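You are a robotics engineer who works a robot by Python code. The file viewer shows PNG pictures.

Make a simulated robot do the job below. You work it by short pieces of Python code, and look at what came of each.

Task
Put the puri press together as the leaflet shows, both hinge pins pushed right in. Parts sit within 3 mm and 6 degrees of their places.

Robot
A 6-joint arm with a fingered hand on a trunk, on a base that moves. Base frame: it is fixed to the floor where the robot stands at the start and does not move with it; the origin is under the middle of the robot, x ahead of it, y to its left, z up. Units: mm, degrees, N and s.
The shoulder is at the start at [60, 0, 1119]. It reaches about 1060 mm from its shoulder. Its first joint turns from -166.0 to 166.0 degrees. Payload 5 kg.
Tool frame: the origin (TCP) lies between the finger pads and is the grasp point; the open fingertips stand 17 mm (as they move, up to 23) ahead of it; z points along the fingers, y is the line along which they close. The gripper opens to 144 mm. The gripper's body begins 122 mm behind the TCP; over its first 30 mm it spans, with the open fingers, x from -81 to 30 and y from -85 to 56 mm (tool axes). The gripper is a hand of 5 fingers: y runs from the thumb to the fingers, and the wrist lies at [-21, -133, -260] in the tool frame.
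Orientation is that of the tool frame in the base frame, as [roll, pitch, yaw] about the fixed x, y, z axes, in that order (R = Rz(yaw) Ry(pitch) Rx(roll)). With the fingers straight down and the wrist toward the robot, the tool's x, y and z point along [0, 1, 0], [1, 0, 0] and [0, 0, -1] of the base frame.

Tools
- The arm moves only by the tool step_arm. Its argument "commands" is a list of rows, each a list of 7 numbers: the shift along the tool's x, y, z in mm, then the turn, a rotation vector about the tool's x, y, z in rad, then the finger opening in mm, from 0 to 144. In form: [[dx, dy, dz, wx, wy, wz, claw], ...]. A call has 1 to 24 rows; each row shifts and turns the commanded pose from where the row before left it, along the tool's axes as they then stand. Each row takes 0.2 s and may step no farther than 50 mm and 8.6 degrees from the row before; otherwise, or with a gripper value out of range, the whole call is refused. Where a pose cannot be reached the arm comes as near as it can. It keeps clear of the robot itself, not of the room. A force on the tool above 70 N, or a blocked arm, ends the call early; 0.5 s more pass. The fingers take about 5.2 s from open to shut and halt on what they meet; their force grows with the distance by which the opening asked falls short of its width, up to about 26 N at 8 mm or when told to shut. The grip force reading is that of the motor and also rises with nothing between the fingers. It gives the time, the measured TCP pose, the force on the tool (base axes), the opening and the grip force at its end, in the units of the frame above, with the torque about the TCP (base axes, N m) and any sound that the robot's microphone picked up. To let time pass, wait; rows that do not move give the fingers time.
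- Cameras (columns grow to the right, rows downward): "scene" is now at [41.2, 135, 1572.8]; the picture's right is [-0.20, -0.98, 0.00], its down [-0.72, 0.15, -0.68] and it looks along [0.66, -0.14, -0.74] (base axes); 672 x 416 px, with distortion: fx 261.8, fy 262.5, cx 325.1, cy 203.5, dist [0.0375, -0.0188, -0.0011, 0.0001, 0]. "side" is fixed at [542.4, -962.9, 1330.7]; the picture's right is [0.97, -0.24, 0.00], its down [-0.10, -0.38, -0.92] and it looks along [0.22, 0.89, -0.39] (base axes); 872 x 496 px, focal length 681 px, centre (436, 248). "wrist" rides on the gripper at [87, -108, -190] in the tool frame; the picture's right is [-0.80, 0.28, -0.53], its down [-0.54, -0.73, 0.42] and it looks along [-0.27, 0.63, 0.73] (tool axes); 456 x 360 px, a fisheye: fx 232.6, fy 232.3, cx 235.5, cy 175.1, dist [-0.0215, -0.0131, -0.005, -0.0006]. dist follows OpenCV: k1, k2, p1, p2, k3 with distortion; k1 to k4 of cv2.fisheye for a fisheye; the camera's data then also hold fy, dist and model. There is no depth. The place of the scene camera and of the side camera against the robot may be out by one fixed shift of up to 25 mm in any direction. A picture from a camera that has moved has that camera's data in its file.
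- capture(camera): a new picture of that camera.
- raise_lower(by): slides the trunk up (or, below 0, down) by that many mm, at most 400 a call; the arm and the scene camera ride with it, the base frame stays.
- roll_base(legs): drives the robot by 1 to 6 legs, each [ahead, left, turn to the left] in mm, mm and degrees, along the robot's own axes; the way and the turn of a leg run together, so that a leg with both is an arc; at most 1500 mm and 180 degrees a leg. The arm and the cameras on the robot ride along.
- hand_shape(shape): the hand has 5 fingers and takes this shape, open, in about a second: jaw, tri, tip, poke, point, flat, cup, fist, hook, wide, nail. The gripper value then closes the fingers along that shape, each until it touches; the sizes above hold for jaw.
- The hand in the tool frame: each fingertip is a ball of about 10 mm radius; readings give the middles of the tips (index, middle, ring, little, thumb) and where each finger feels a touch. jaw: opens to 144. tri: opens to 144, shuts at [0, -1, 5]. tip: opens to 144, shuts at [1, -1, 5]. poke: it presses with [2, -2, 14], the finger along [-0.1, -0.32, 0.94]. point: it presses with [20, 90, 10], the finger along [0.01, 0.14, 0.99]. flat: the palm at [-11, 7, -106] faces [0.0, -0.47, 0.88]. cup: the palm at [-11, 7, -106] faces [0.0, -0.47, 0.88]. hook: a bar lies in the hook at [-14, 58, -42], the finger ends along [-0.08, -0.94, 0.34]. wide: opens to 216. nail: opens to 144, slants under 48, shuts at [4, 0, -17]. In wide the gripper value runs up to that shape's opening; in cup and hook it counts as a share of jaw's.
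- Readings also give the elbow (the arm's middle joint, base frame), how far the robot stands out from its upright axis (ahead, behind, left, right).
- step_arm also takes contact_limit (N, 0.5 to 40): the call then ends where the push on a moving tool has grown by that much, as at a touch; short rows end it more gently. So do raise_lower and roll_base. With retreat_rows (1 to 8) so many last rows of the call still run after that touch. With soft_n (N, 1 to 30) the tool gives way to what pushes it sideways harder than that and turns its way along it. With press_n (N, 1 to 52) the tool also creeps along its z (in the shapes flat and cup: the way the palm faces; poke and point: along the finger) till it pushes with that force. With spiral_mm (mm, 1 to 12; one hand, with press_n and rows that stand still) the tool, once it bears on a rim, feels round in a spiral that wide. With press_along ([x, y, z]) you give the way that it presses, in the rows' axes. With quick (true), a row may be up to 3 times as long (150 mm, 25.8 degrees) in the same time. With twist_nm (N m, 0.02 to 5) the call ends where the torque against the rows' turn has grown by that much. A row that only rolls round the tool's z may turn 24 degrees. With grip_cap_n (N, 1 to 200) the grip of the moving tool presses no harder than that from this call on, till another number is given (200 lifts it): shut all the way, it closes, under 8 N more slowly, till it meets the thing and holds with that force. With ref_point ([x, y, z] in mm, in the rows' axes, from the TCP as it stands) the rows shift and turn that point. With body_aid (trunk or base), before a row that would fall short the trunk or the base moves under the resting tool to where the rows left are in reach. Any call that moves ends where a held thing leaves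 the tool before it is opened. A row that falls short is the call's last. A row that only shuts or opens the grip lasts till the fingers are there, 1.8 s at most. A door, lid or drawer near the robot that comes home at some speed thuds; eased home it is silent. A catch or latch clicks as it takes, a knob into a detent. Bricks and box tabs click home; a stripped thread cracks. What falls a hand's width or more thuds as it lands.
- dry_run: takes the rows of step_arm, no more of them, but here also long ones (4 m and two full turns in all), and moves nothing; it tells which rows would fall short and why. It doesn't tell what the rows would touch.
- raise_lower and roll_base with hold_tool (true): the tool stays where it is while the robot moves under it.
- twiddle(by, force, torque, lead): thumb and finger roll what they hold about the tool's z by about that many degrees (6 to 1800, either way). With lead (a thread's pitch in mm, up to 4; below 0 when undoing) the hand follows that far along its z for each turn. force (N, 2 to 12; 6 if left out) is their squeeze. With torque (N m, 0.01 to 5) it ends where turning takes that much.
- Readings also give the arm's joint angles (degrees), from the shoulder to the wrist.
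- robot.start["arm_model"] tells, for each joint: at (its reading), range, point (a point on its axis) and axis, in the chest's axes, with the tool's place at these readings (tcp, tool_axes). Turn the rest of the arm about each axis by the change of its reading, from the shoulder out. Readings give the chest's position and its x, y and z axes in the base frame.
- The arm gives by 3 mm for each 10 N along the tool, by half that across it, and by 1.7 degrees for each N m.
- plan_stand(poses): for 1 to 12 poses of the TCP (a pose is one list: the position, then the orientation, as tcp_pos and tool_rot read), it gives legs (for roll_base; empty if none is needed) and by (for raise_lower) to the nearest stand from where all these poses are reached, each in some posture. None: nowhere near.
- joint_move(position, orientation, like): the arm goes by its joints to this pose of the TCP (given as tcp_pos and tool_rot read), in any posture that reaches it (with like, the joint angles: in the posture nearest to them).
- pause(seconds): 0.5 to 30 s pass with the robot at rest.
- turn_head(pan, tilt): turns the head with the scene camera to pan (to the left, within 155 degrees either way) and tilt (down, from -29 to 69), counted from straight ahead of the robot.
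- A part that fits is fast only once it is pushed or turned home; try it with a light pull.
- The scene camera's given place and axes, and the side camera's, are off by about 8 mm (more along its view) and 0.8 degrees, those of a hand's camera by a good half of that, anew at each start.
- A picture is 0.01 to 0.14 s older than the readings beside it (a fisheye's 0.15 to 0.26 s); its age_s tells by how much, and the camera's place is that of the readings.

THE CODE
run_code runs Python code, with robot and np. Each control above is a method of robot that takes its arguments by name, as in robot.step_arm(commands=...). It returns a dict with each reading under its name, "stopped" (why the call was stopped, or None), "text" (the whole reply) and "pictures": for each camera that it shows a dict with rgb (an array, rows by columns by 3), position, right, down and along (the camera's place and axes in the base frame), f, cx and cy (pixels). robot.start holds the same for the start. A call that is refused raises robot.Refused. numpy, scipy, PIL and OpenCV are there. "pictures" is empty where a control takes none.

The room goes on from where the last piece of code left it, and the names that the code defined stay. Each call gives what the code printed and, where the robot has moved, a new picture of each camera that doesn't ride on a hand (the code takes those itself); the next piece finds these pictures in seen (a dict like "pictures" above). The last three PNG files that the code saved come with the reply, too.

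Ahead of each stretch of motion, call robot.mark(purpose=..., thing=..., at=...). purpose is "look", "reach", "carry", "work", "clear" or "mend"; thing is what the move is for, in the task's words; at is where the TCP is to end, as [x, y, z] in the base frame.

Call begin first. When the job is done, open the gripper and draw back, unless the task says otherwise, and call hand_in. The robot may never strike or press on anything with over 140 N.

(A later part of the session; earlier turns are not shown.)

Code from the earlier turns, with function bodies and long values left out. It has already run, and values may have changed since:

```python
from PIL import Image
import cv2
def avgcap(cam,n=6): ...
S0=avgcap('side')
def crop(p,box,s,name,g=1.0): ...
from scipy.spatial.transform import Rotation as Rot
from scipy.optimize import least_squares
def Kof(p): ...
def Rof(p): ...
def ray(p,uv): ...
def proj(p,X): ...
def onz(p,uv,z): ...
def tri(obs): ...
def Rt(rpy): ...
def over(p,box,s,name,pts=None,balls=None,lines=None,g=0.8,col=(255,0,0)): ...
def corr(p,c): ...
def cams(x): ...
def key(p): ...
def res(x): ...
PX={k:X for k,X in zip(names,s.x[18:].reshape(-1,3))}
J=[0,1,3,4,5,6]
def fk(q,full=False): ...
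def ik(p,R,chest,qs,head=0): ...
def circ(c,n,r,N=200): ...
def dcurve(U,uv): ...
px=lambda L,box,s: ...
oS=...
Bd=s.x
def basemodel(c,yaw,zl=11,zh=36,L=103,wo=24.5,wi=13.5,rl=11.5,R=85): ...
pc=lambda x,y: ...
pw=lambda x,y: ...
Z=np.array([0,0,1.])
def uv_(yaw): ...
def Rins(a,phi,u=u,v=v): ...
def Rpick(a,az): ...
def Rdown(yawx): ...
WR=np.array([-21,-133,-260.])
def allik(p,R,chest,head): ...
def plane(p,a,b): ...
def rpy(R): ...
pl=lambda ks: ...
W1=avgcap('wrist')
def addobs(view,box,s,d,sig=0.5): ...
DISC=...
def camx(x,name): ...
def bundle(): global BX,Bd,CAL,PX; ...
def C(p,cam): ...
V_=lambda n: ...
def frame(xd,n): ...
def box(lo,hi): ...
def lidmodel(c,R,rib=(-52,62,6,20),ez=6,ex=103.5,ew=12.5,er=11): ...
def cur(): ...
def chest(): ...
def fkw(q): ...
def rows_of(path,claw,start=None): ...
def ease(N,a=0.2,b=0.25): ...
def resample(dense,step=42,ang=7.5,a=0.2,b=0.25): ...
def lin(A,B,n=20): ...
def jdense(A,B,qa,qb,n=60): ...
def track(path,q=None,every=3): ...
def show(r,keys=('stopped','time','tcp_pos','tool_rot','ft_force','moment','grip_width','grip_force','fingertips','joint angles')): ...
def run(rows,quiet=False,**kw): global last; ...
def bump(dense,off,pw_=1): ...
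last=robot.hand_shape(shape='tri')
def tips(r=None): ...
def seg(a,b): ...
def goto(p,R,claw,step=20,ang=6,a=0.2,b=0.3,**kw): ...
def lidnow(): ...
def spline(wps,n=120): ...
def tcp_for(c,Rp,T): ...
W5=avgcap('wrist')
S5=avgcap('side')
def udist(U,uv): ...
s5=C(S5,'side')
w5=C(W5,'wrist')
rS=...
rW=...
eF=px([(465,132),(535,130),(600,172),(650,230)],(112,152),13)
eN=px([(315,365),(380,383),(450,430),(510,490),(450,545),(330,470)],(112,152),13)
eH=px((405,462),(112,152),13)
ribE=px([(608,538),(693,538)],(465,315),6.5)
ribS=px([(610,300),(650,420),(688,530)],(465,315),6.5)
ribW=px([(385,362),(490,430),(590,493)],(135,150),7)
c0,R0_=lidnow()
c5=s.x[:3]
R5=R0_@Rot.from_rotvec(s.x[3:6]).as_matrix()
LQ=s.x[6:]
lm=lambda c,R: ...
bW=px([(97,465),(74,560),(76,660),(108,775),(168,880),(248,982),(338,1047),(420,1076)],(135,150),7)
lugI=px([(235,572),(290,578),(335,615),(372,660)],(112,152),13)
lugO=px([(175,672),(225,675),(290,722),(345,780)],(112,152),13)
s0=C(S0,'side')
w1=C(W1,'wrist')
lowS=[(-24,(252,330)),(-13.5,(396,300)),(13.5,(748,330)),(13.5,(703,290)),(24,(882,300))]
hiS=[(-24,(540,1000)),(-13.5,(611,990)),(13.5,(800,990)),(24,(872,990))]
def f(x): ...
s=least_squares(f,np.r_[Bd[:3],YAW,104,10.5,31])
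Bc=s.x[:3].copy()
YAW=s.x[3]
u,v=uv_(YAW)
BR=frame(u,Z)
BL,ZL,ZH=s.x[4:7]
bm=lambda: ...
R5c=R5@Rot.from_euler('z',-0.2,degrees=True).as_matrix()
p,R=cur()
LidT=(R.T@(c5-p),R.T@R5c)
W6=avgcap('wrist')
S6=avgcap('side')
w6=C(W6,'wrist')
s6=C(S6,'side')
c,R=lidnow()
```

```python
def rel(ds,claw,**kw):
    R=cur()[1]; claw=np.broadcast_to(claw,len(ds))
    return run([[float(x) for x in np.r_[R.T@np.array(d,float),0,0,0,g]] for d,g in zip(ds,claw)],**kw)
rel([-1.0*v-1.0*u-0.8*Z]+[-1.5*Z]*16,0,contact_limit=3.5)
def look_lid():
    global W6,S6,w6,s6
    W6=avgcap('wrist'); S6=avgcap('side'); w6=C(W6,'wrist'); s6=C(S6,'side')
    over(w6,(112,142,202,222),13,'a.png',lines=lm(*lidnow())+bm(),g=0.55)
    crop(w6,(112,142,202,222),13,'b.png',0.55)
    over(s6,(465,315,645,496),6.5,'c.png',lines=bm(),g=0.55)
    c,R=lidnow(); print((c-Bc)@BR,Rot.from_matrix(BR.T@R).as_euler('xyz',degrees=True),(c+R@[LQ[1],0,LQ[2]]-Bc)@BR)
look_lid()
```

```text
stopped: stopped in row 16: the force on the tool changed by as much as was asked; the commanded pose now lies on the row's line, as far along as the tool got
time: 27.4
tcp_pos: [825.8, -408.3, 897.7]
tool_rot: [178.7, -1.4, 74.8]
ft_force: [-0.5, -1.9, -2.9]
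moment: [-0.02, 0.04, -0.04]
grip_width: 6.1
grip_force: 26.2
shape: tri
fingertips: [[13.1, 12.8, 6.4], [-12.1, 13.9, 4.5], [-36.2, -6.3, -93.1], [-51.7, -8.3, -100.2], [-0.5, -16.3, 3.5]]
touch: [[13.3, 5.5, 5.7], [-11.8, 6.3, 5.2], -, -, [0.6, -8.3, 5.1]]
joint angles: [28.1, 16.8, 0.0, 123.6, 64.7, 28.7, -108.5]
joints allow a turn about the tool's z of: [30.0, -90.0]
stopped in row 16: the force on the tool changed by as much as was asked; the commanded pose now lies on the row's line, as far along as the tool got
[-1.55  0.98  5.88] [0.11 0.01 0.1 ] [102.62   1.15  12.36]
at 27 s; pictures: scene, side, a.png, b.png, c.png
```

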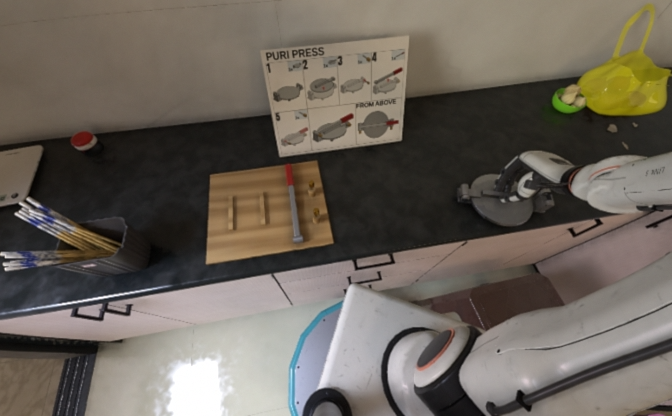

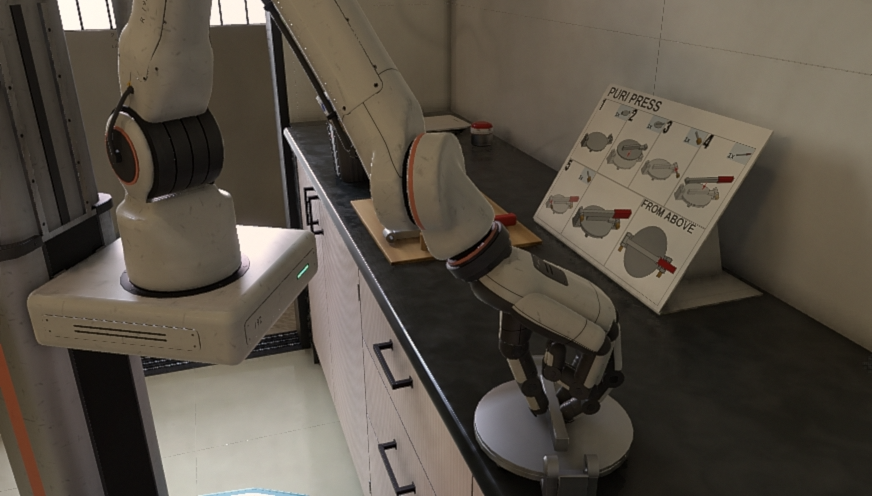

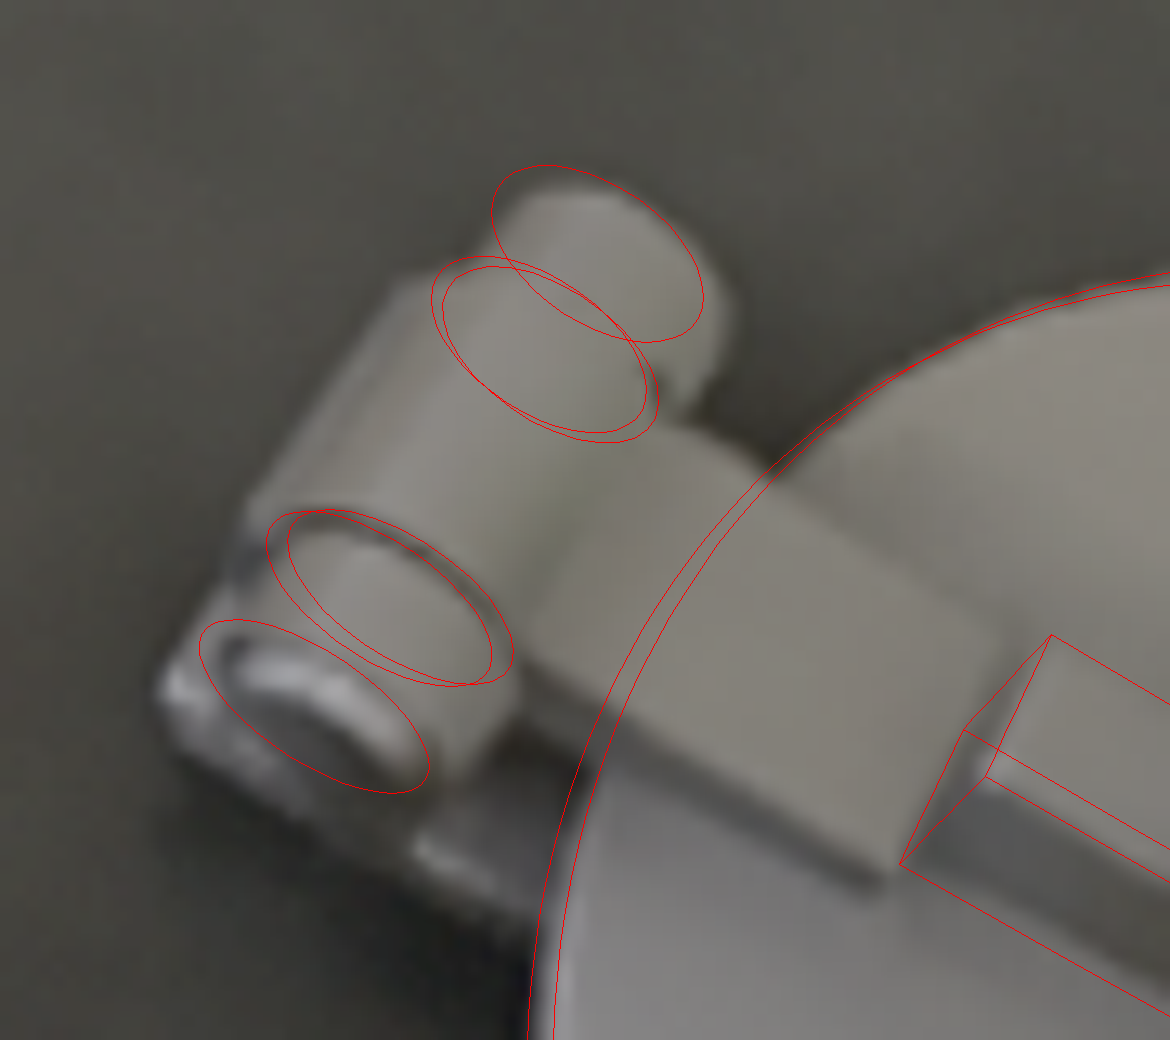

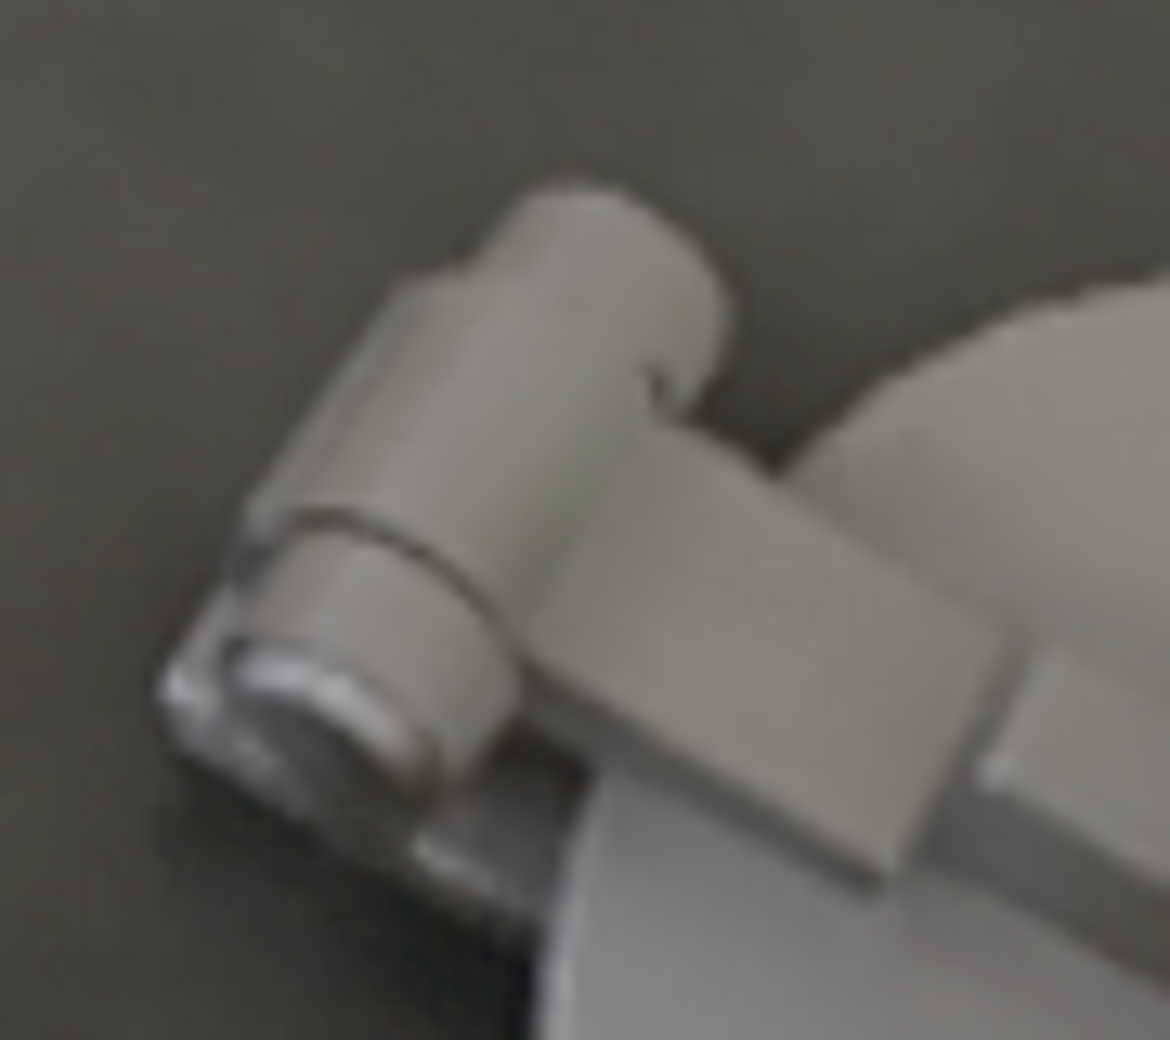

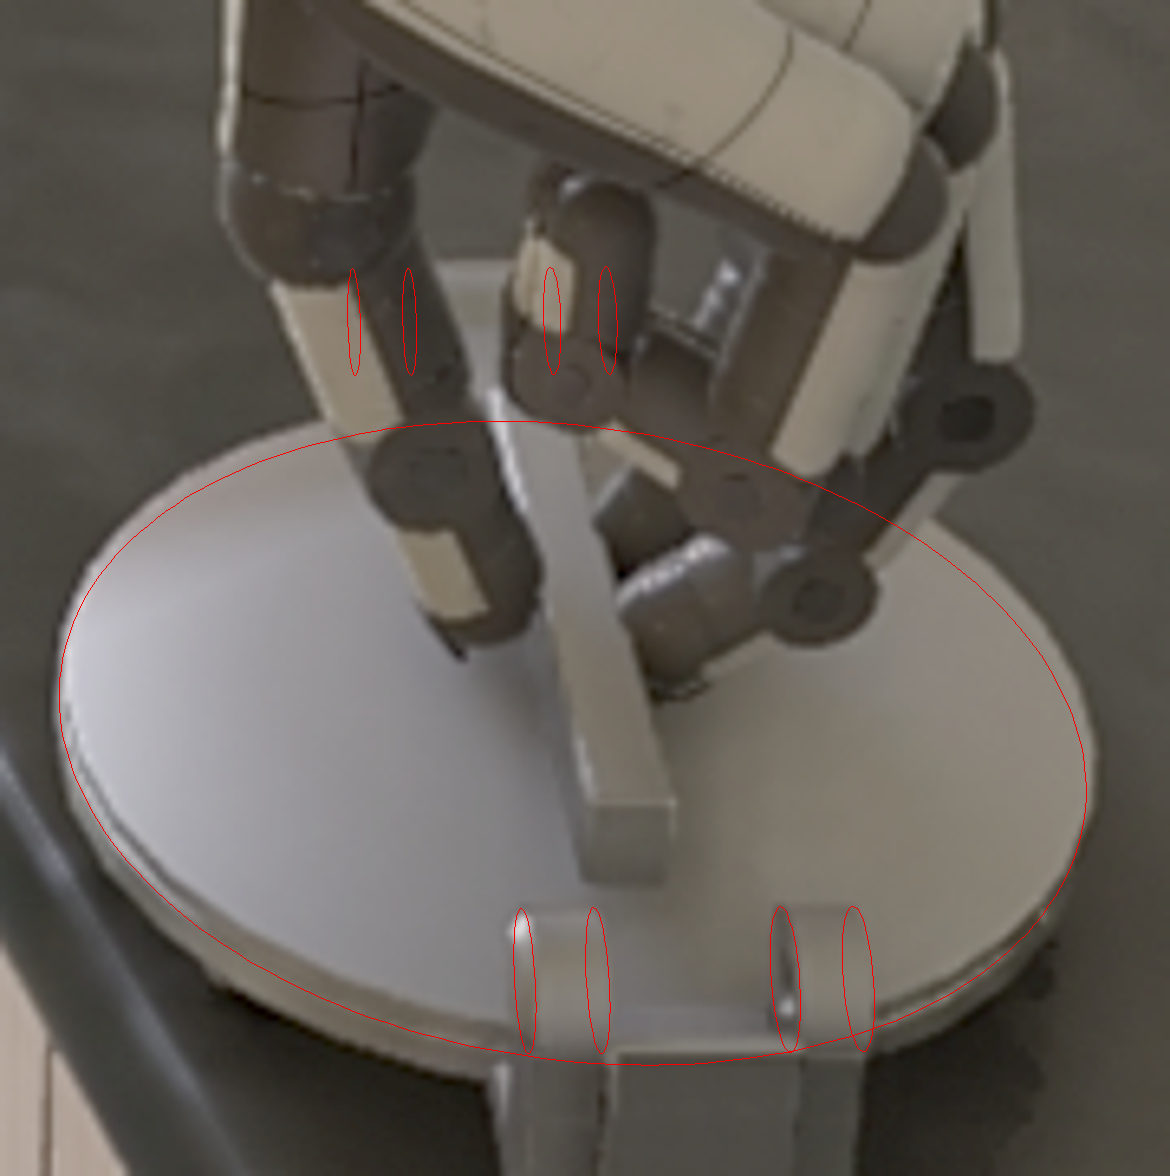

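```python
rel([-0.7*Z-0.2*v,-0.7*Z-0.2*v,0*Z,0*Z],0)
look_lid()
def cropc(p,box,s,name,lo=None,hi=None):
    a=p['rgb'][box[1]:box[3],box[0]:box[2]].astype(float); lo=np.percentile(a,1) if lo is None else lo; hi=np.percentile(a,99.7) if hi is None else hi
    a=cv2.resize(a,None,fx=s,fy=s,interpolation=cv2.INTER_CUBIC); im=Image.fromarray(np.clip((a-lo)/(hi-lo)*255,0,255).astype(np.uint8)); im.save(name); return im
cropc(W6,(112,142,202,222),13,'a.png',30,100)
```

```text
stopped: None
time: 28.2
tcp_pos: [825.8, -408.2, 897.7]
tool_rot: [178.7, -1.4, 74.8]
ft_force: [0.3, -2.1, -3.6]
mean force: [0.1, -2.18, -3.37]
moment: [-0.07, 0.02, -0.07]
grip_width: 6.1
grip_force: 25.6
shape: tri
fingertips: [[13.1, 12.8, 6.4], [-12.1, 13.9, 4.5], [-36.2, -6.3, -93.1], [-51.7, -8.3, -100.2], [-0.5, -16.3, 3.5]]
touch: [[13.4, 5.5, 5.9], [-11.9, 6.4, 4.9], -, -, [1.6, -7.4, 5.5]]
joint angles: [28.1, 16.8, 0.0, 123.6, 64.7, 28.7, -108.5]
joints allow a turn about the tool's z of: [30.0, -90.0]
[-1.46  1.    5.88] [0.11 0.01 0.1 ] [102.71   1.17  12.36]
at 28 s; pictures: scene, side, b.png, c.png, a.png
```

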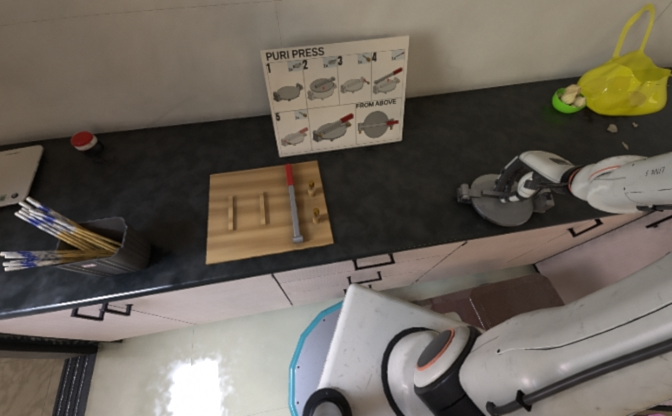

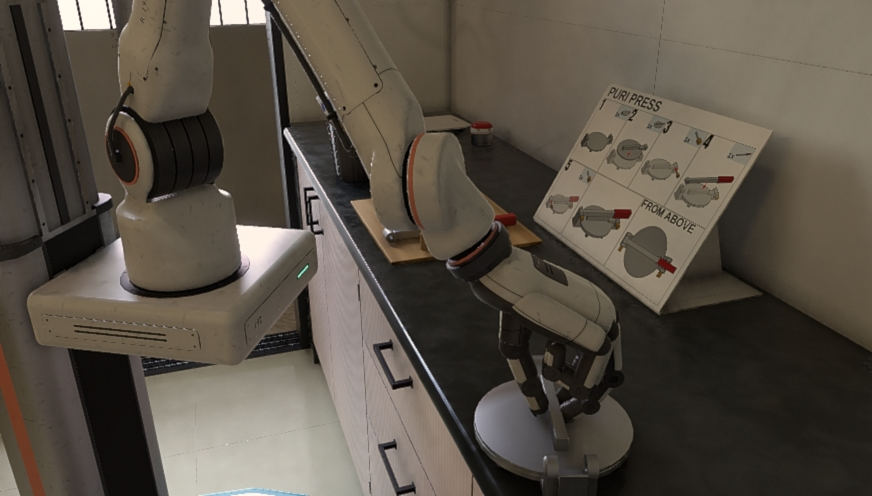

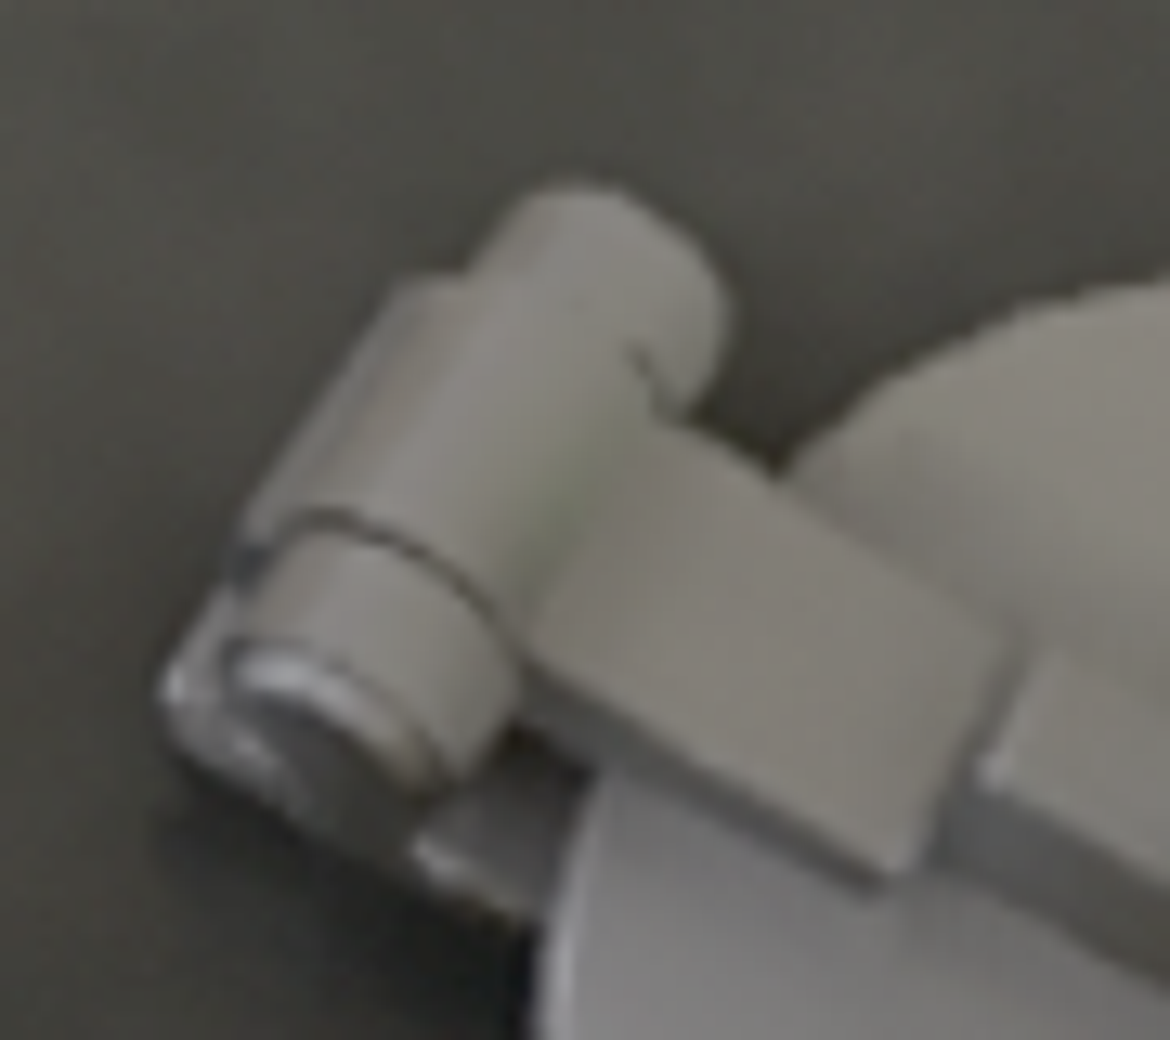

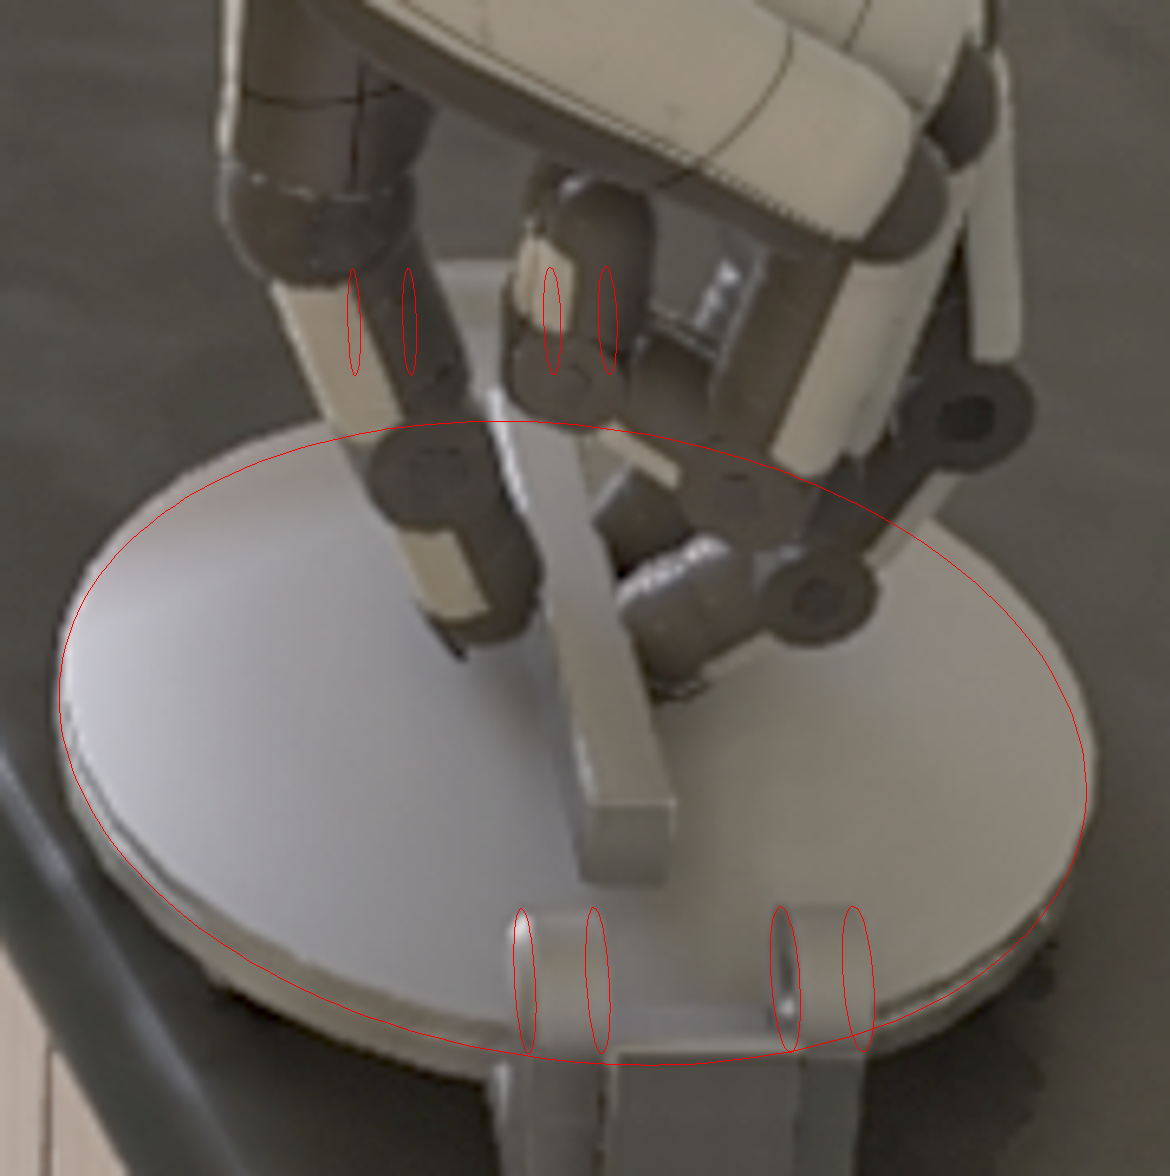

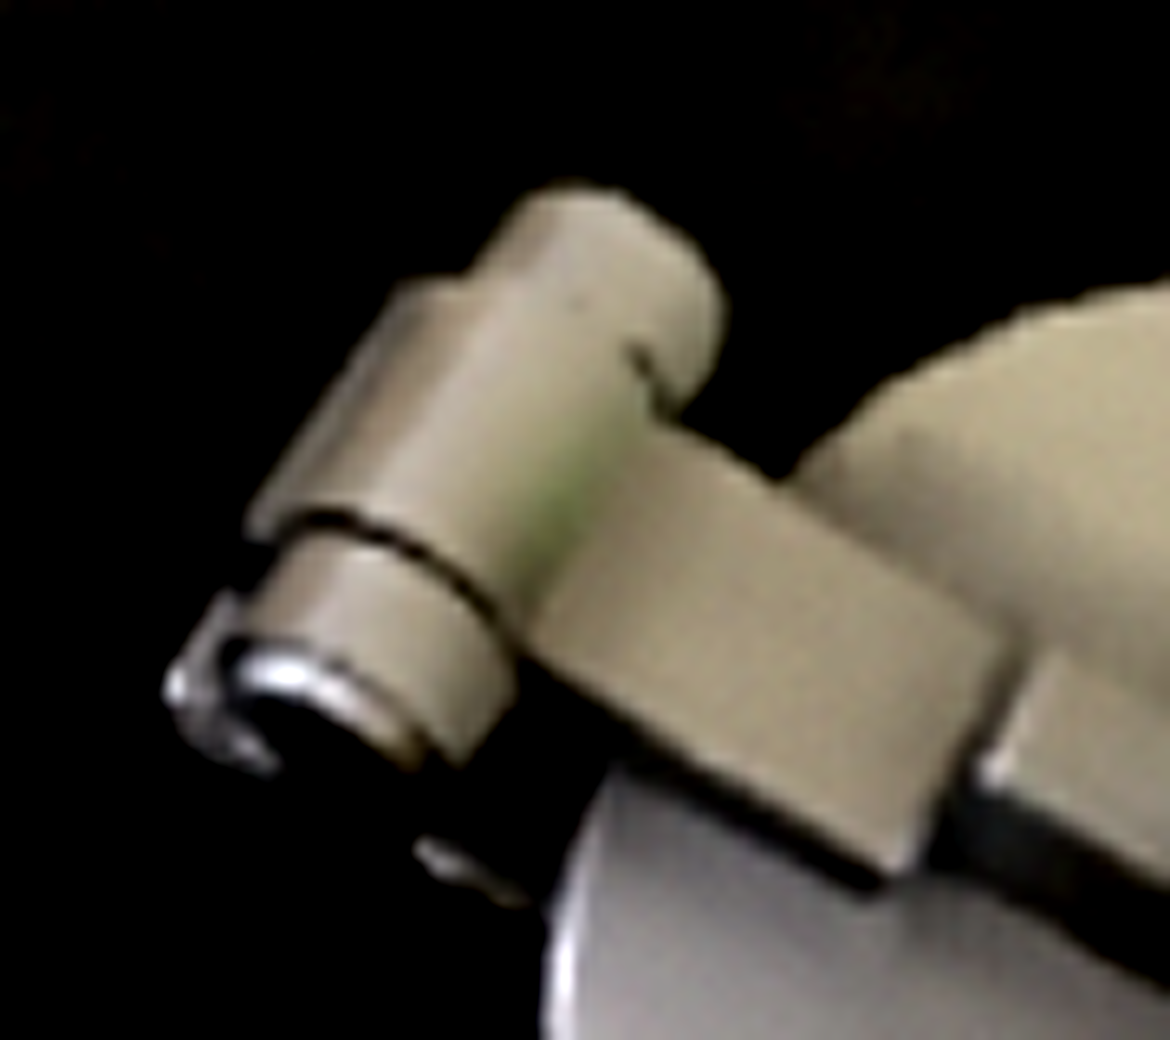

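```python
rel([-0.7*u-0.4*Z,-0.6*u-0.6*Z,0*Z,0*Z],0)
look_lid()
cropc(W6,(112,142,202,222),13,'a.png',30,100)
```

```text
stopped: None
time: 29.1
tcp_pos: [825.3, -409.0, 898.1]
tool_rot: [178.5, -1.4, 74.7]
ft_force: [2.6, 0.6, 1.4]
mean force: [2.14, 0.35, 1.5]
moment: [-0.02, 0.05, -0.02]
grip_width: 6.1
grip_force: 25.8
shape: tri
fingertips: [[13.1, 12.8, 6.4], [-12.1, 13.9, 4.5], [-36.2, -6.3, -93.1], [-51.7, -8.3, -100.2], [0.5, -16.2, 4.2]]
touch: [[13.1, 5.9, 5.9], [-12.2, 5.8, 4.7], -, -, [1.1, -9.9, 5.7]]
joint angles: [28.2, 16.9, 0.0, 123.6, 64.7, 28.9, -108.8]
joints allow a turn about the tool's z of: [120.0, -90.0]
[-2.36  1.23  6.28] [-0.09  0.02 -0.  ] [101.82   1.23  12.75]
at 29 s; pictures: scene, side, b.png, c.png, a.png
```

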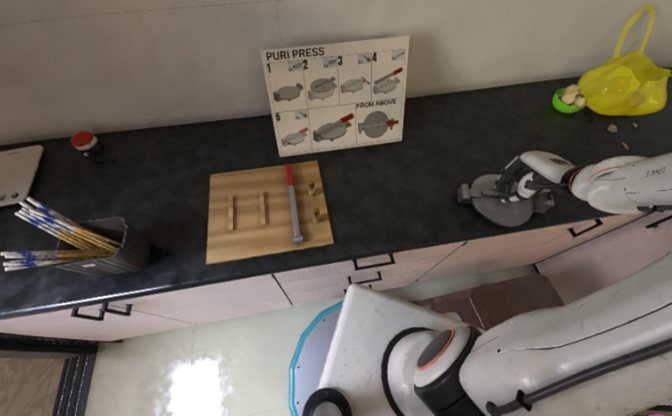

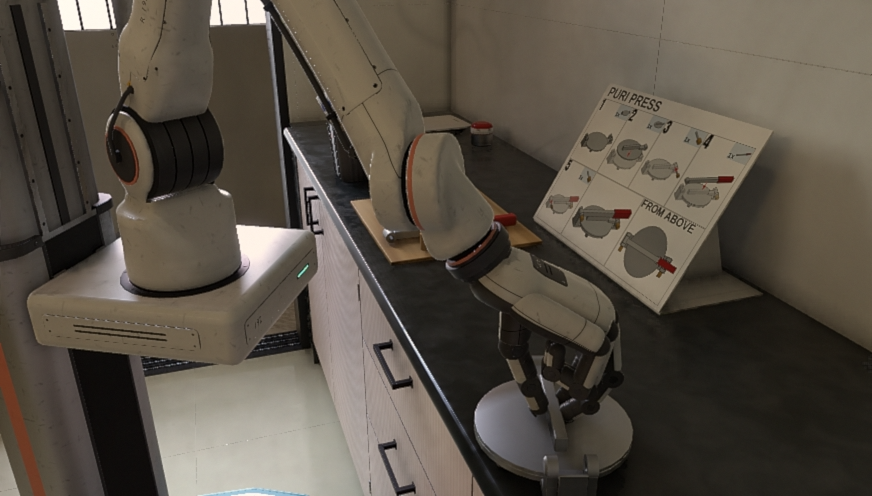

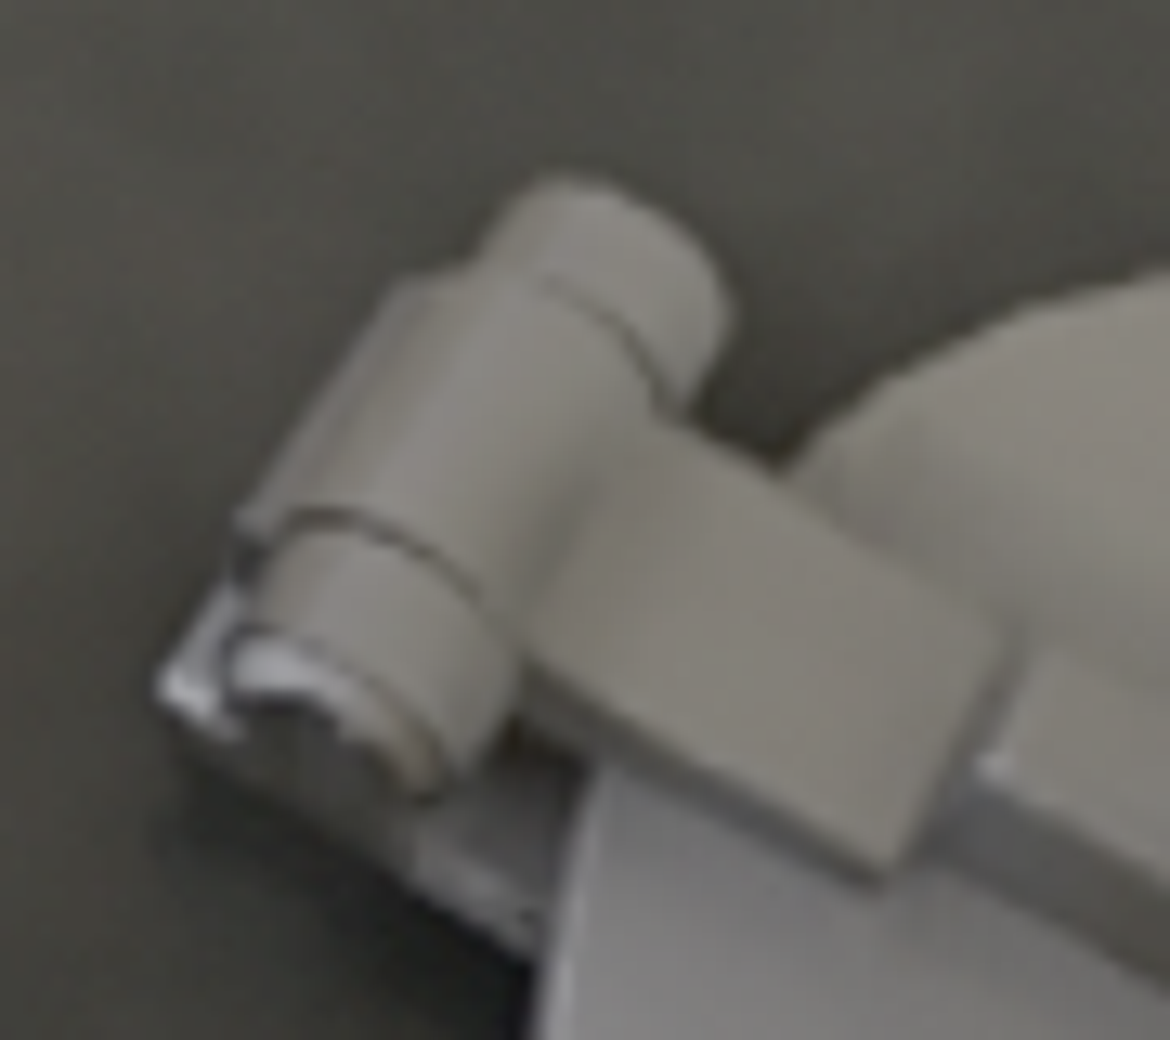

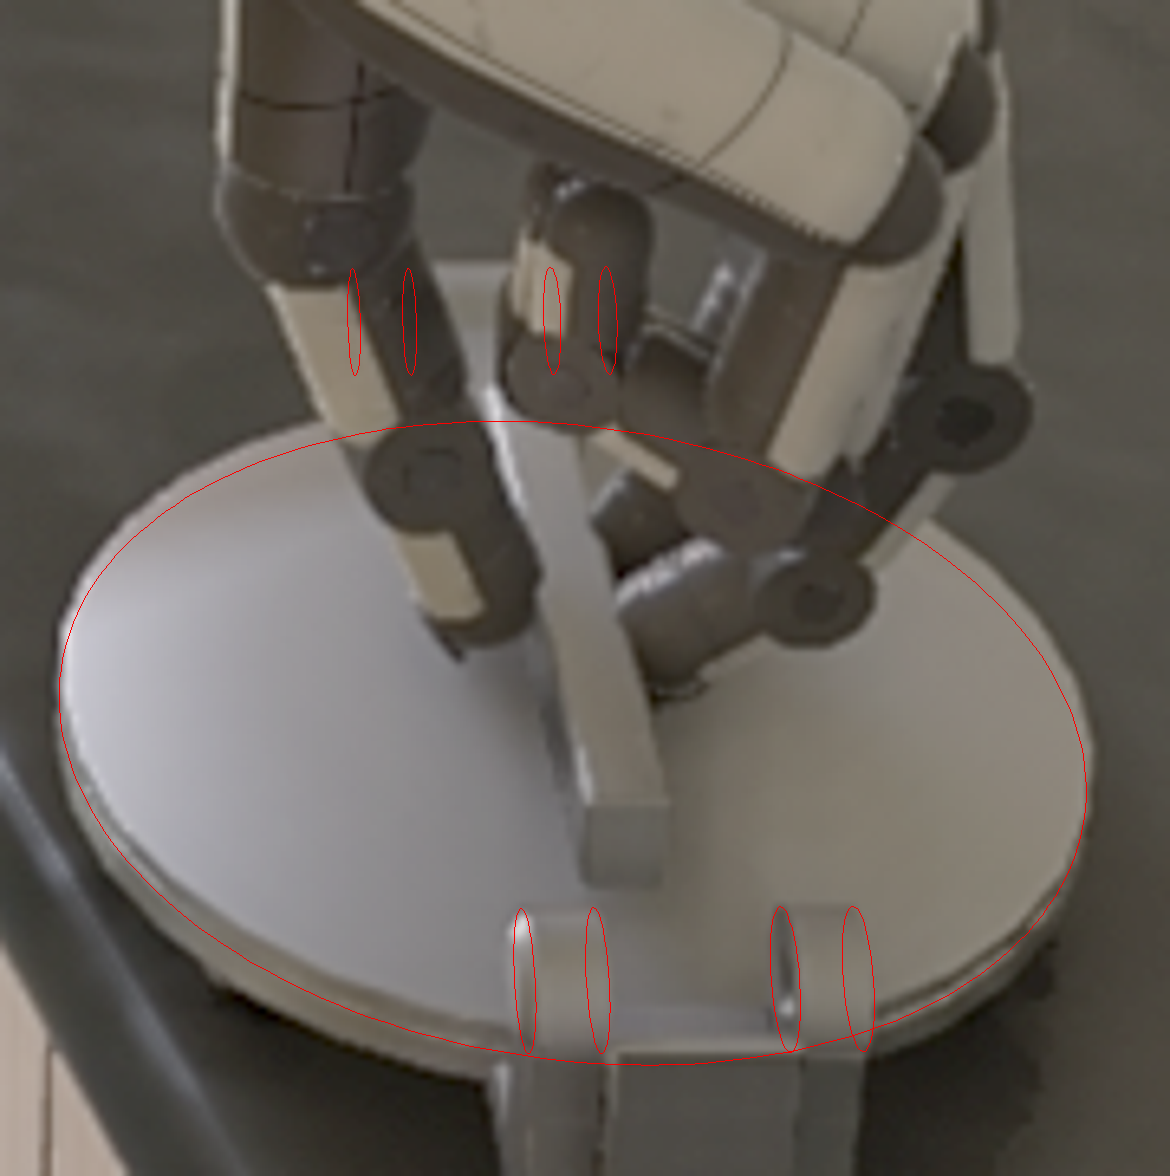

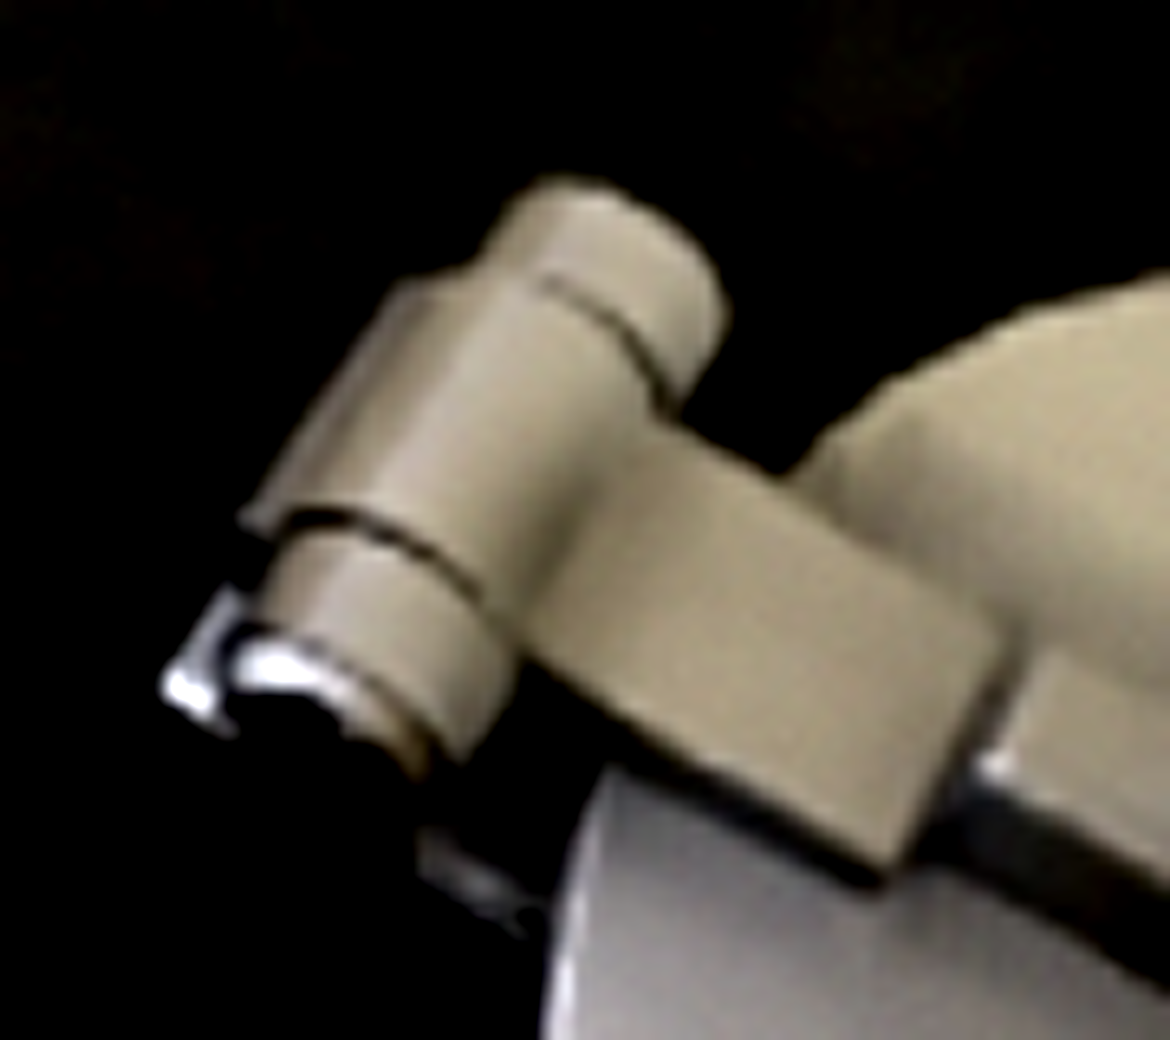

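```python
S6=avgcap('side',12); W6=avgcap('wrist',12)
cropc(S6,(470,425,640,496),8,'a.png')
cropc(S0,(470,425,640,496),8,'b.png')
cropc(W6,(140,150,310,320),7,'c.png',20,110)
```

```text
at 29 s; pictures: a.png, b.png, c.png
```

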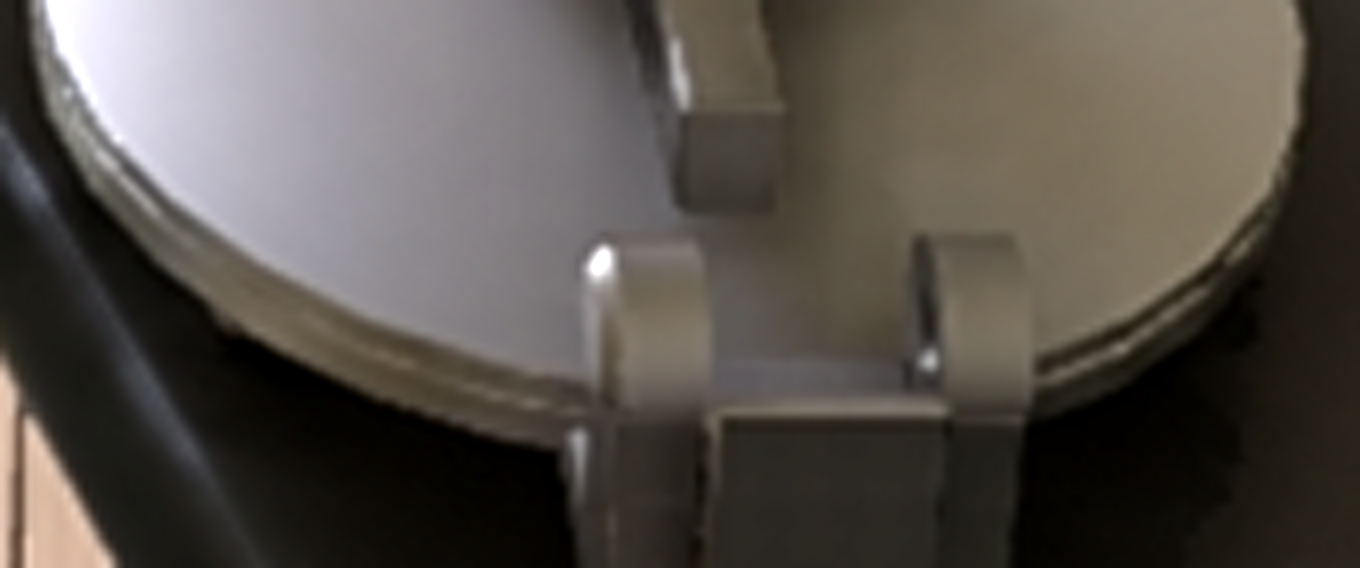

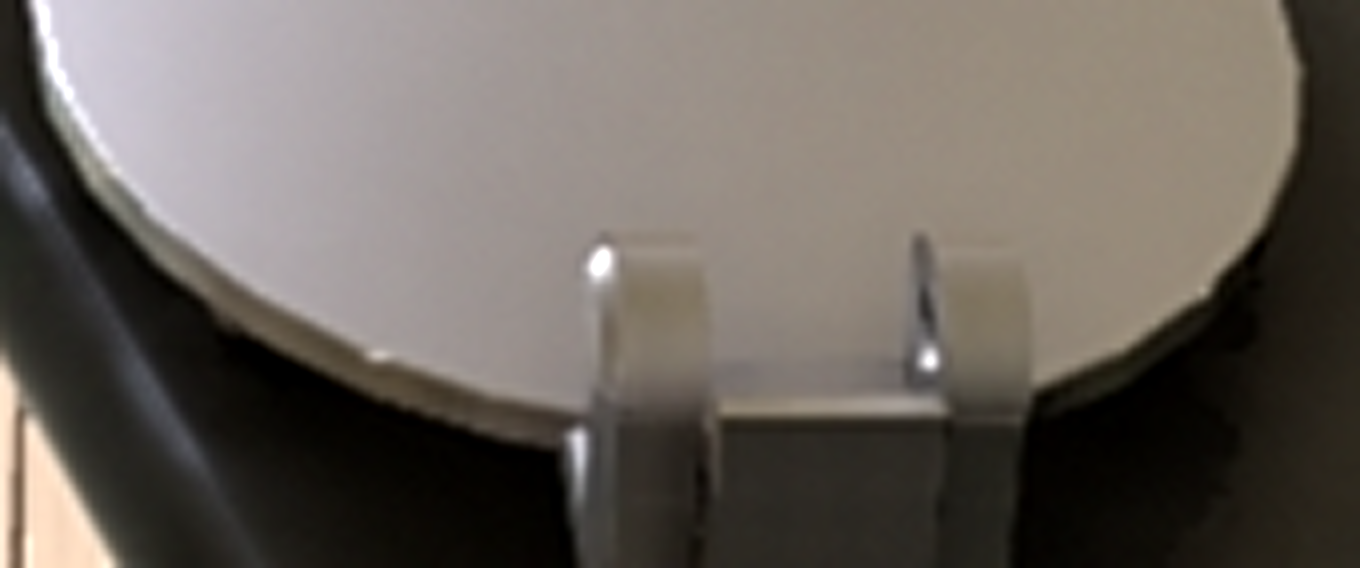

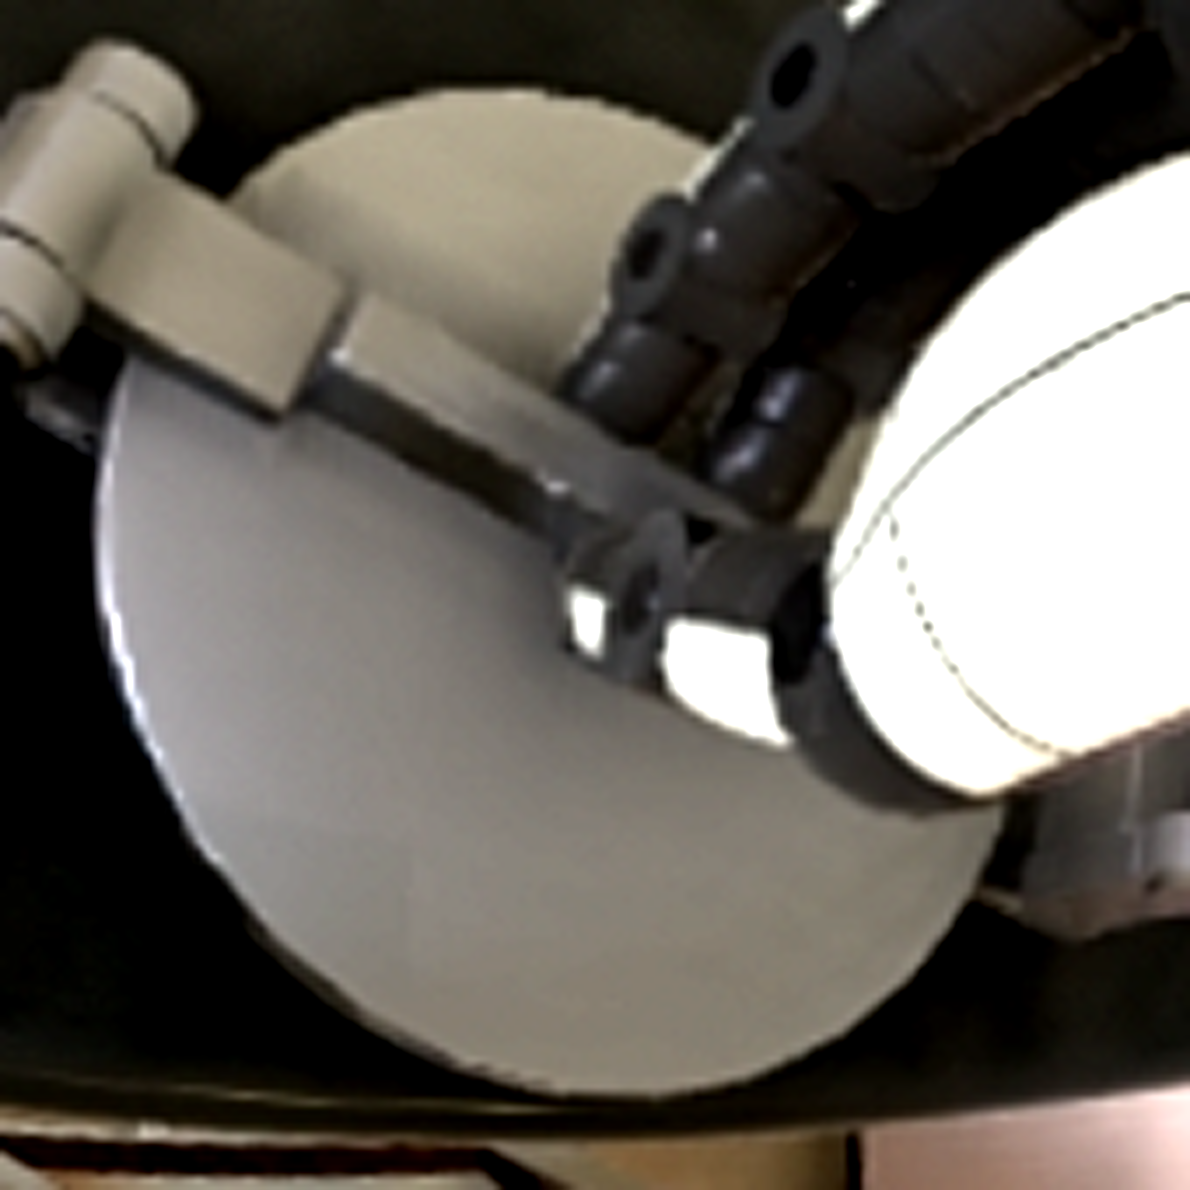

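```python
p,R=cur()
robot.mark(purpose='clear',thing='top plate of the puri press',at=(p+[5,15,85]).round().tolist())
rel([0*Z,3*Z,10*Z,20*Z+[1,2,0],25*Z+[2,5,0],18*Z+[1,5,0],9*Z+[1,3,0]],[24,30,36,40,44,48,50])
st7=last; S7=avgcap('side',10); W7=avgcap('wrist',10)
cropc(S7,(505,345,575,395),16,'a.png'); cropc(W7,(120,170,290,330),7,'b.png',15,110)
A_=70
Rp=Rpick(A_,60); prep=(PX['pin1']-Rp[:,2]*45+[0,0,15],Rp)
qs=allik(*prep,*chest()); print([q[J].round() for q in qs]); qp=[q for q in qs if q[5]<0][0]
qa=np.array(last['joint angles'])
for t in np.linspace(0,1,11):
    q=qa*(1-t)+qp*t; p,R=fkw(q); print(round(t,1),q[J].round(),p.round(),(p+R@[100,-120,-205]).round(),(p+R@WR).round())
```

```text
stopped: None
time: 32.6
tcp_pos: [831.4, -396.0, 982.6]
tool_rot: [178.5, -1.4, 74.9]
ft_force: [-0.5, -0.1, -0.2]
moment: [-0.01, -0.01, 0.01]
grip_width: 47.2
grip_force: 0.1
shape: tri
fingertips: [[13.4, 35.1, 6.1], [-13.3, 35.4, 6.5], [-35.4, -10.2, -78.3], [-50.9, -11.6, -87.1], [-0.2, -36.0, 5.0]]
joint angles: [26.5, 6.7, 0.0, 122.4, 43.7, 33.9, -86.7]
joints allow a turn about the tool's z of: [10.0, -90.0]
[array([ -6.,  27., 131.,  26., 103.,  90.]), array([  -6.,   27.,  131.,  -90., -103.,  -26.])]
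0.0 [ 26.   7. 122.  44.  34. -87.] [ 830. -395.  982.] [ 734. -270. 1186.] [ 688. -385. 1237.]
0.1 [ 23.   9. 123.  30.  20. -81.] [ 807. -435.  951.] [ 729. -270. 1132.] [ 706. -370. 1217.]
0.2 [ 20.  11. 124.  17.   6. -75.] [ 814. -473.  947.] [ 724. -277. 1088.] [ 723. -353. 1198.]
0.3 [ 17.  13. 125.   4.  -7. -68.] [ 852. -493.  960.] [ 723. -290. 1053.] [ 738. -335. 1178.]
0.4 [ 14.  15. 126. -10. -21. -62.] [ 914. -478.  977.] [ 733. -302. 1028.] [ 752. -316. 1159.]
0.5 [ 10.  17. 127. -23. -35. -56.] [ 981. -420.  990.] [ 751. -306. 1008.] [ 763. -295. 1140.]
0.6 [  7.  19. 127. -36. -48. -50.] [1031. -323.  993.] [ 774. -296.  990.] [ 773. -274. 1122.]
0.7 [  4.  21. 128. -50. -62. -44.] [1042. -200.  983.] [ 795. -272.  972.] [ 780. -252. 1104.]
0.8 [  1.  23. 129. -63. -76. -38.] [1003.  -73.  967.] [ 805. -238.  954.] [ 785. -229. 1086.]
0.9 [ -2.  25. 130. -76. -90. -32.] [915.  31. 951.] [ 801. -200.  936.] [ 788. -206. 1069.]
1.0 [  -6.   27.  131.  -90. -103.  -26.] [793.  89. 943.] [ 783. -168.  920.] [ 789. -183. 1052.]
at 33 s; pictures: scene, side, a.png, b.png
```

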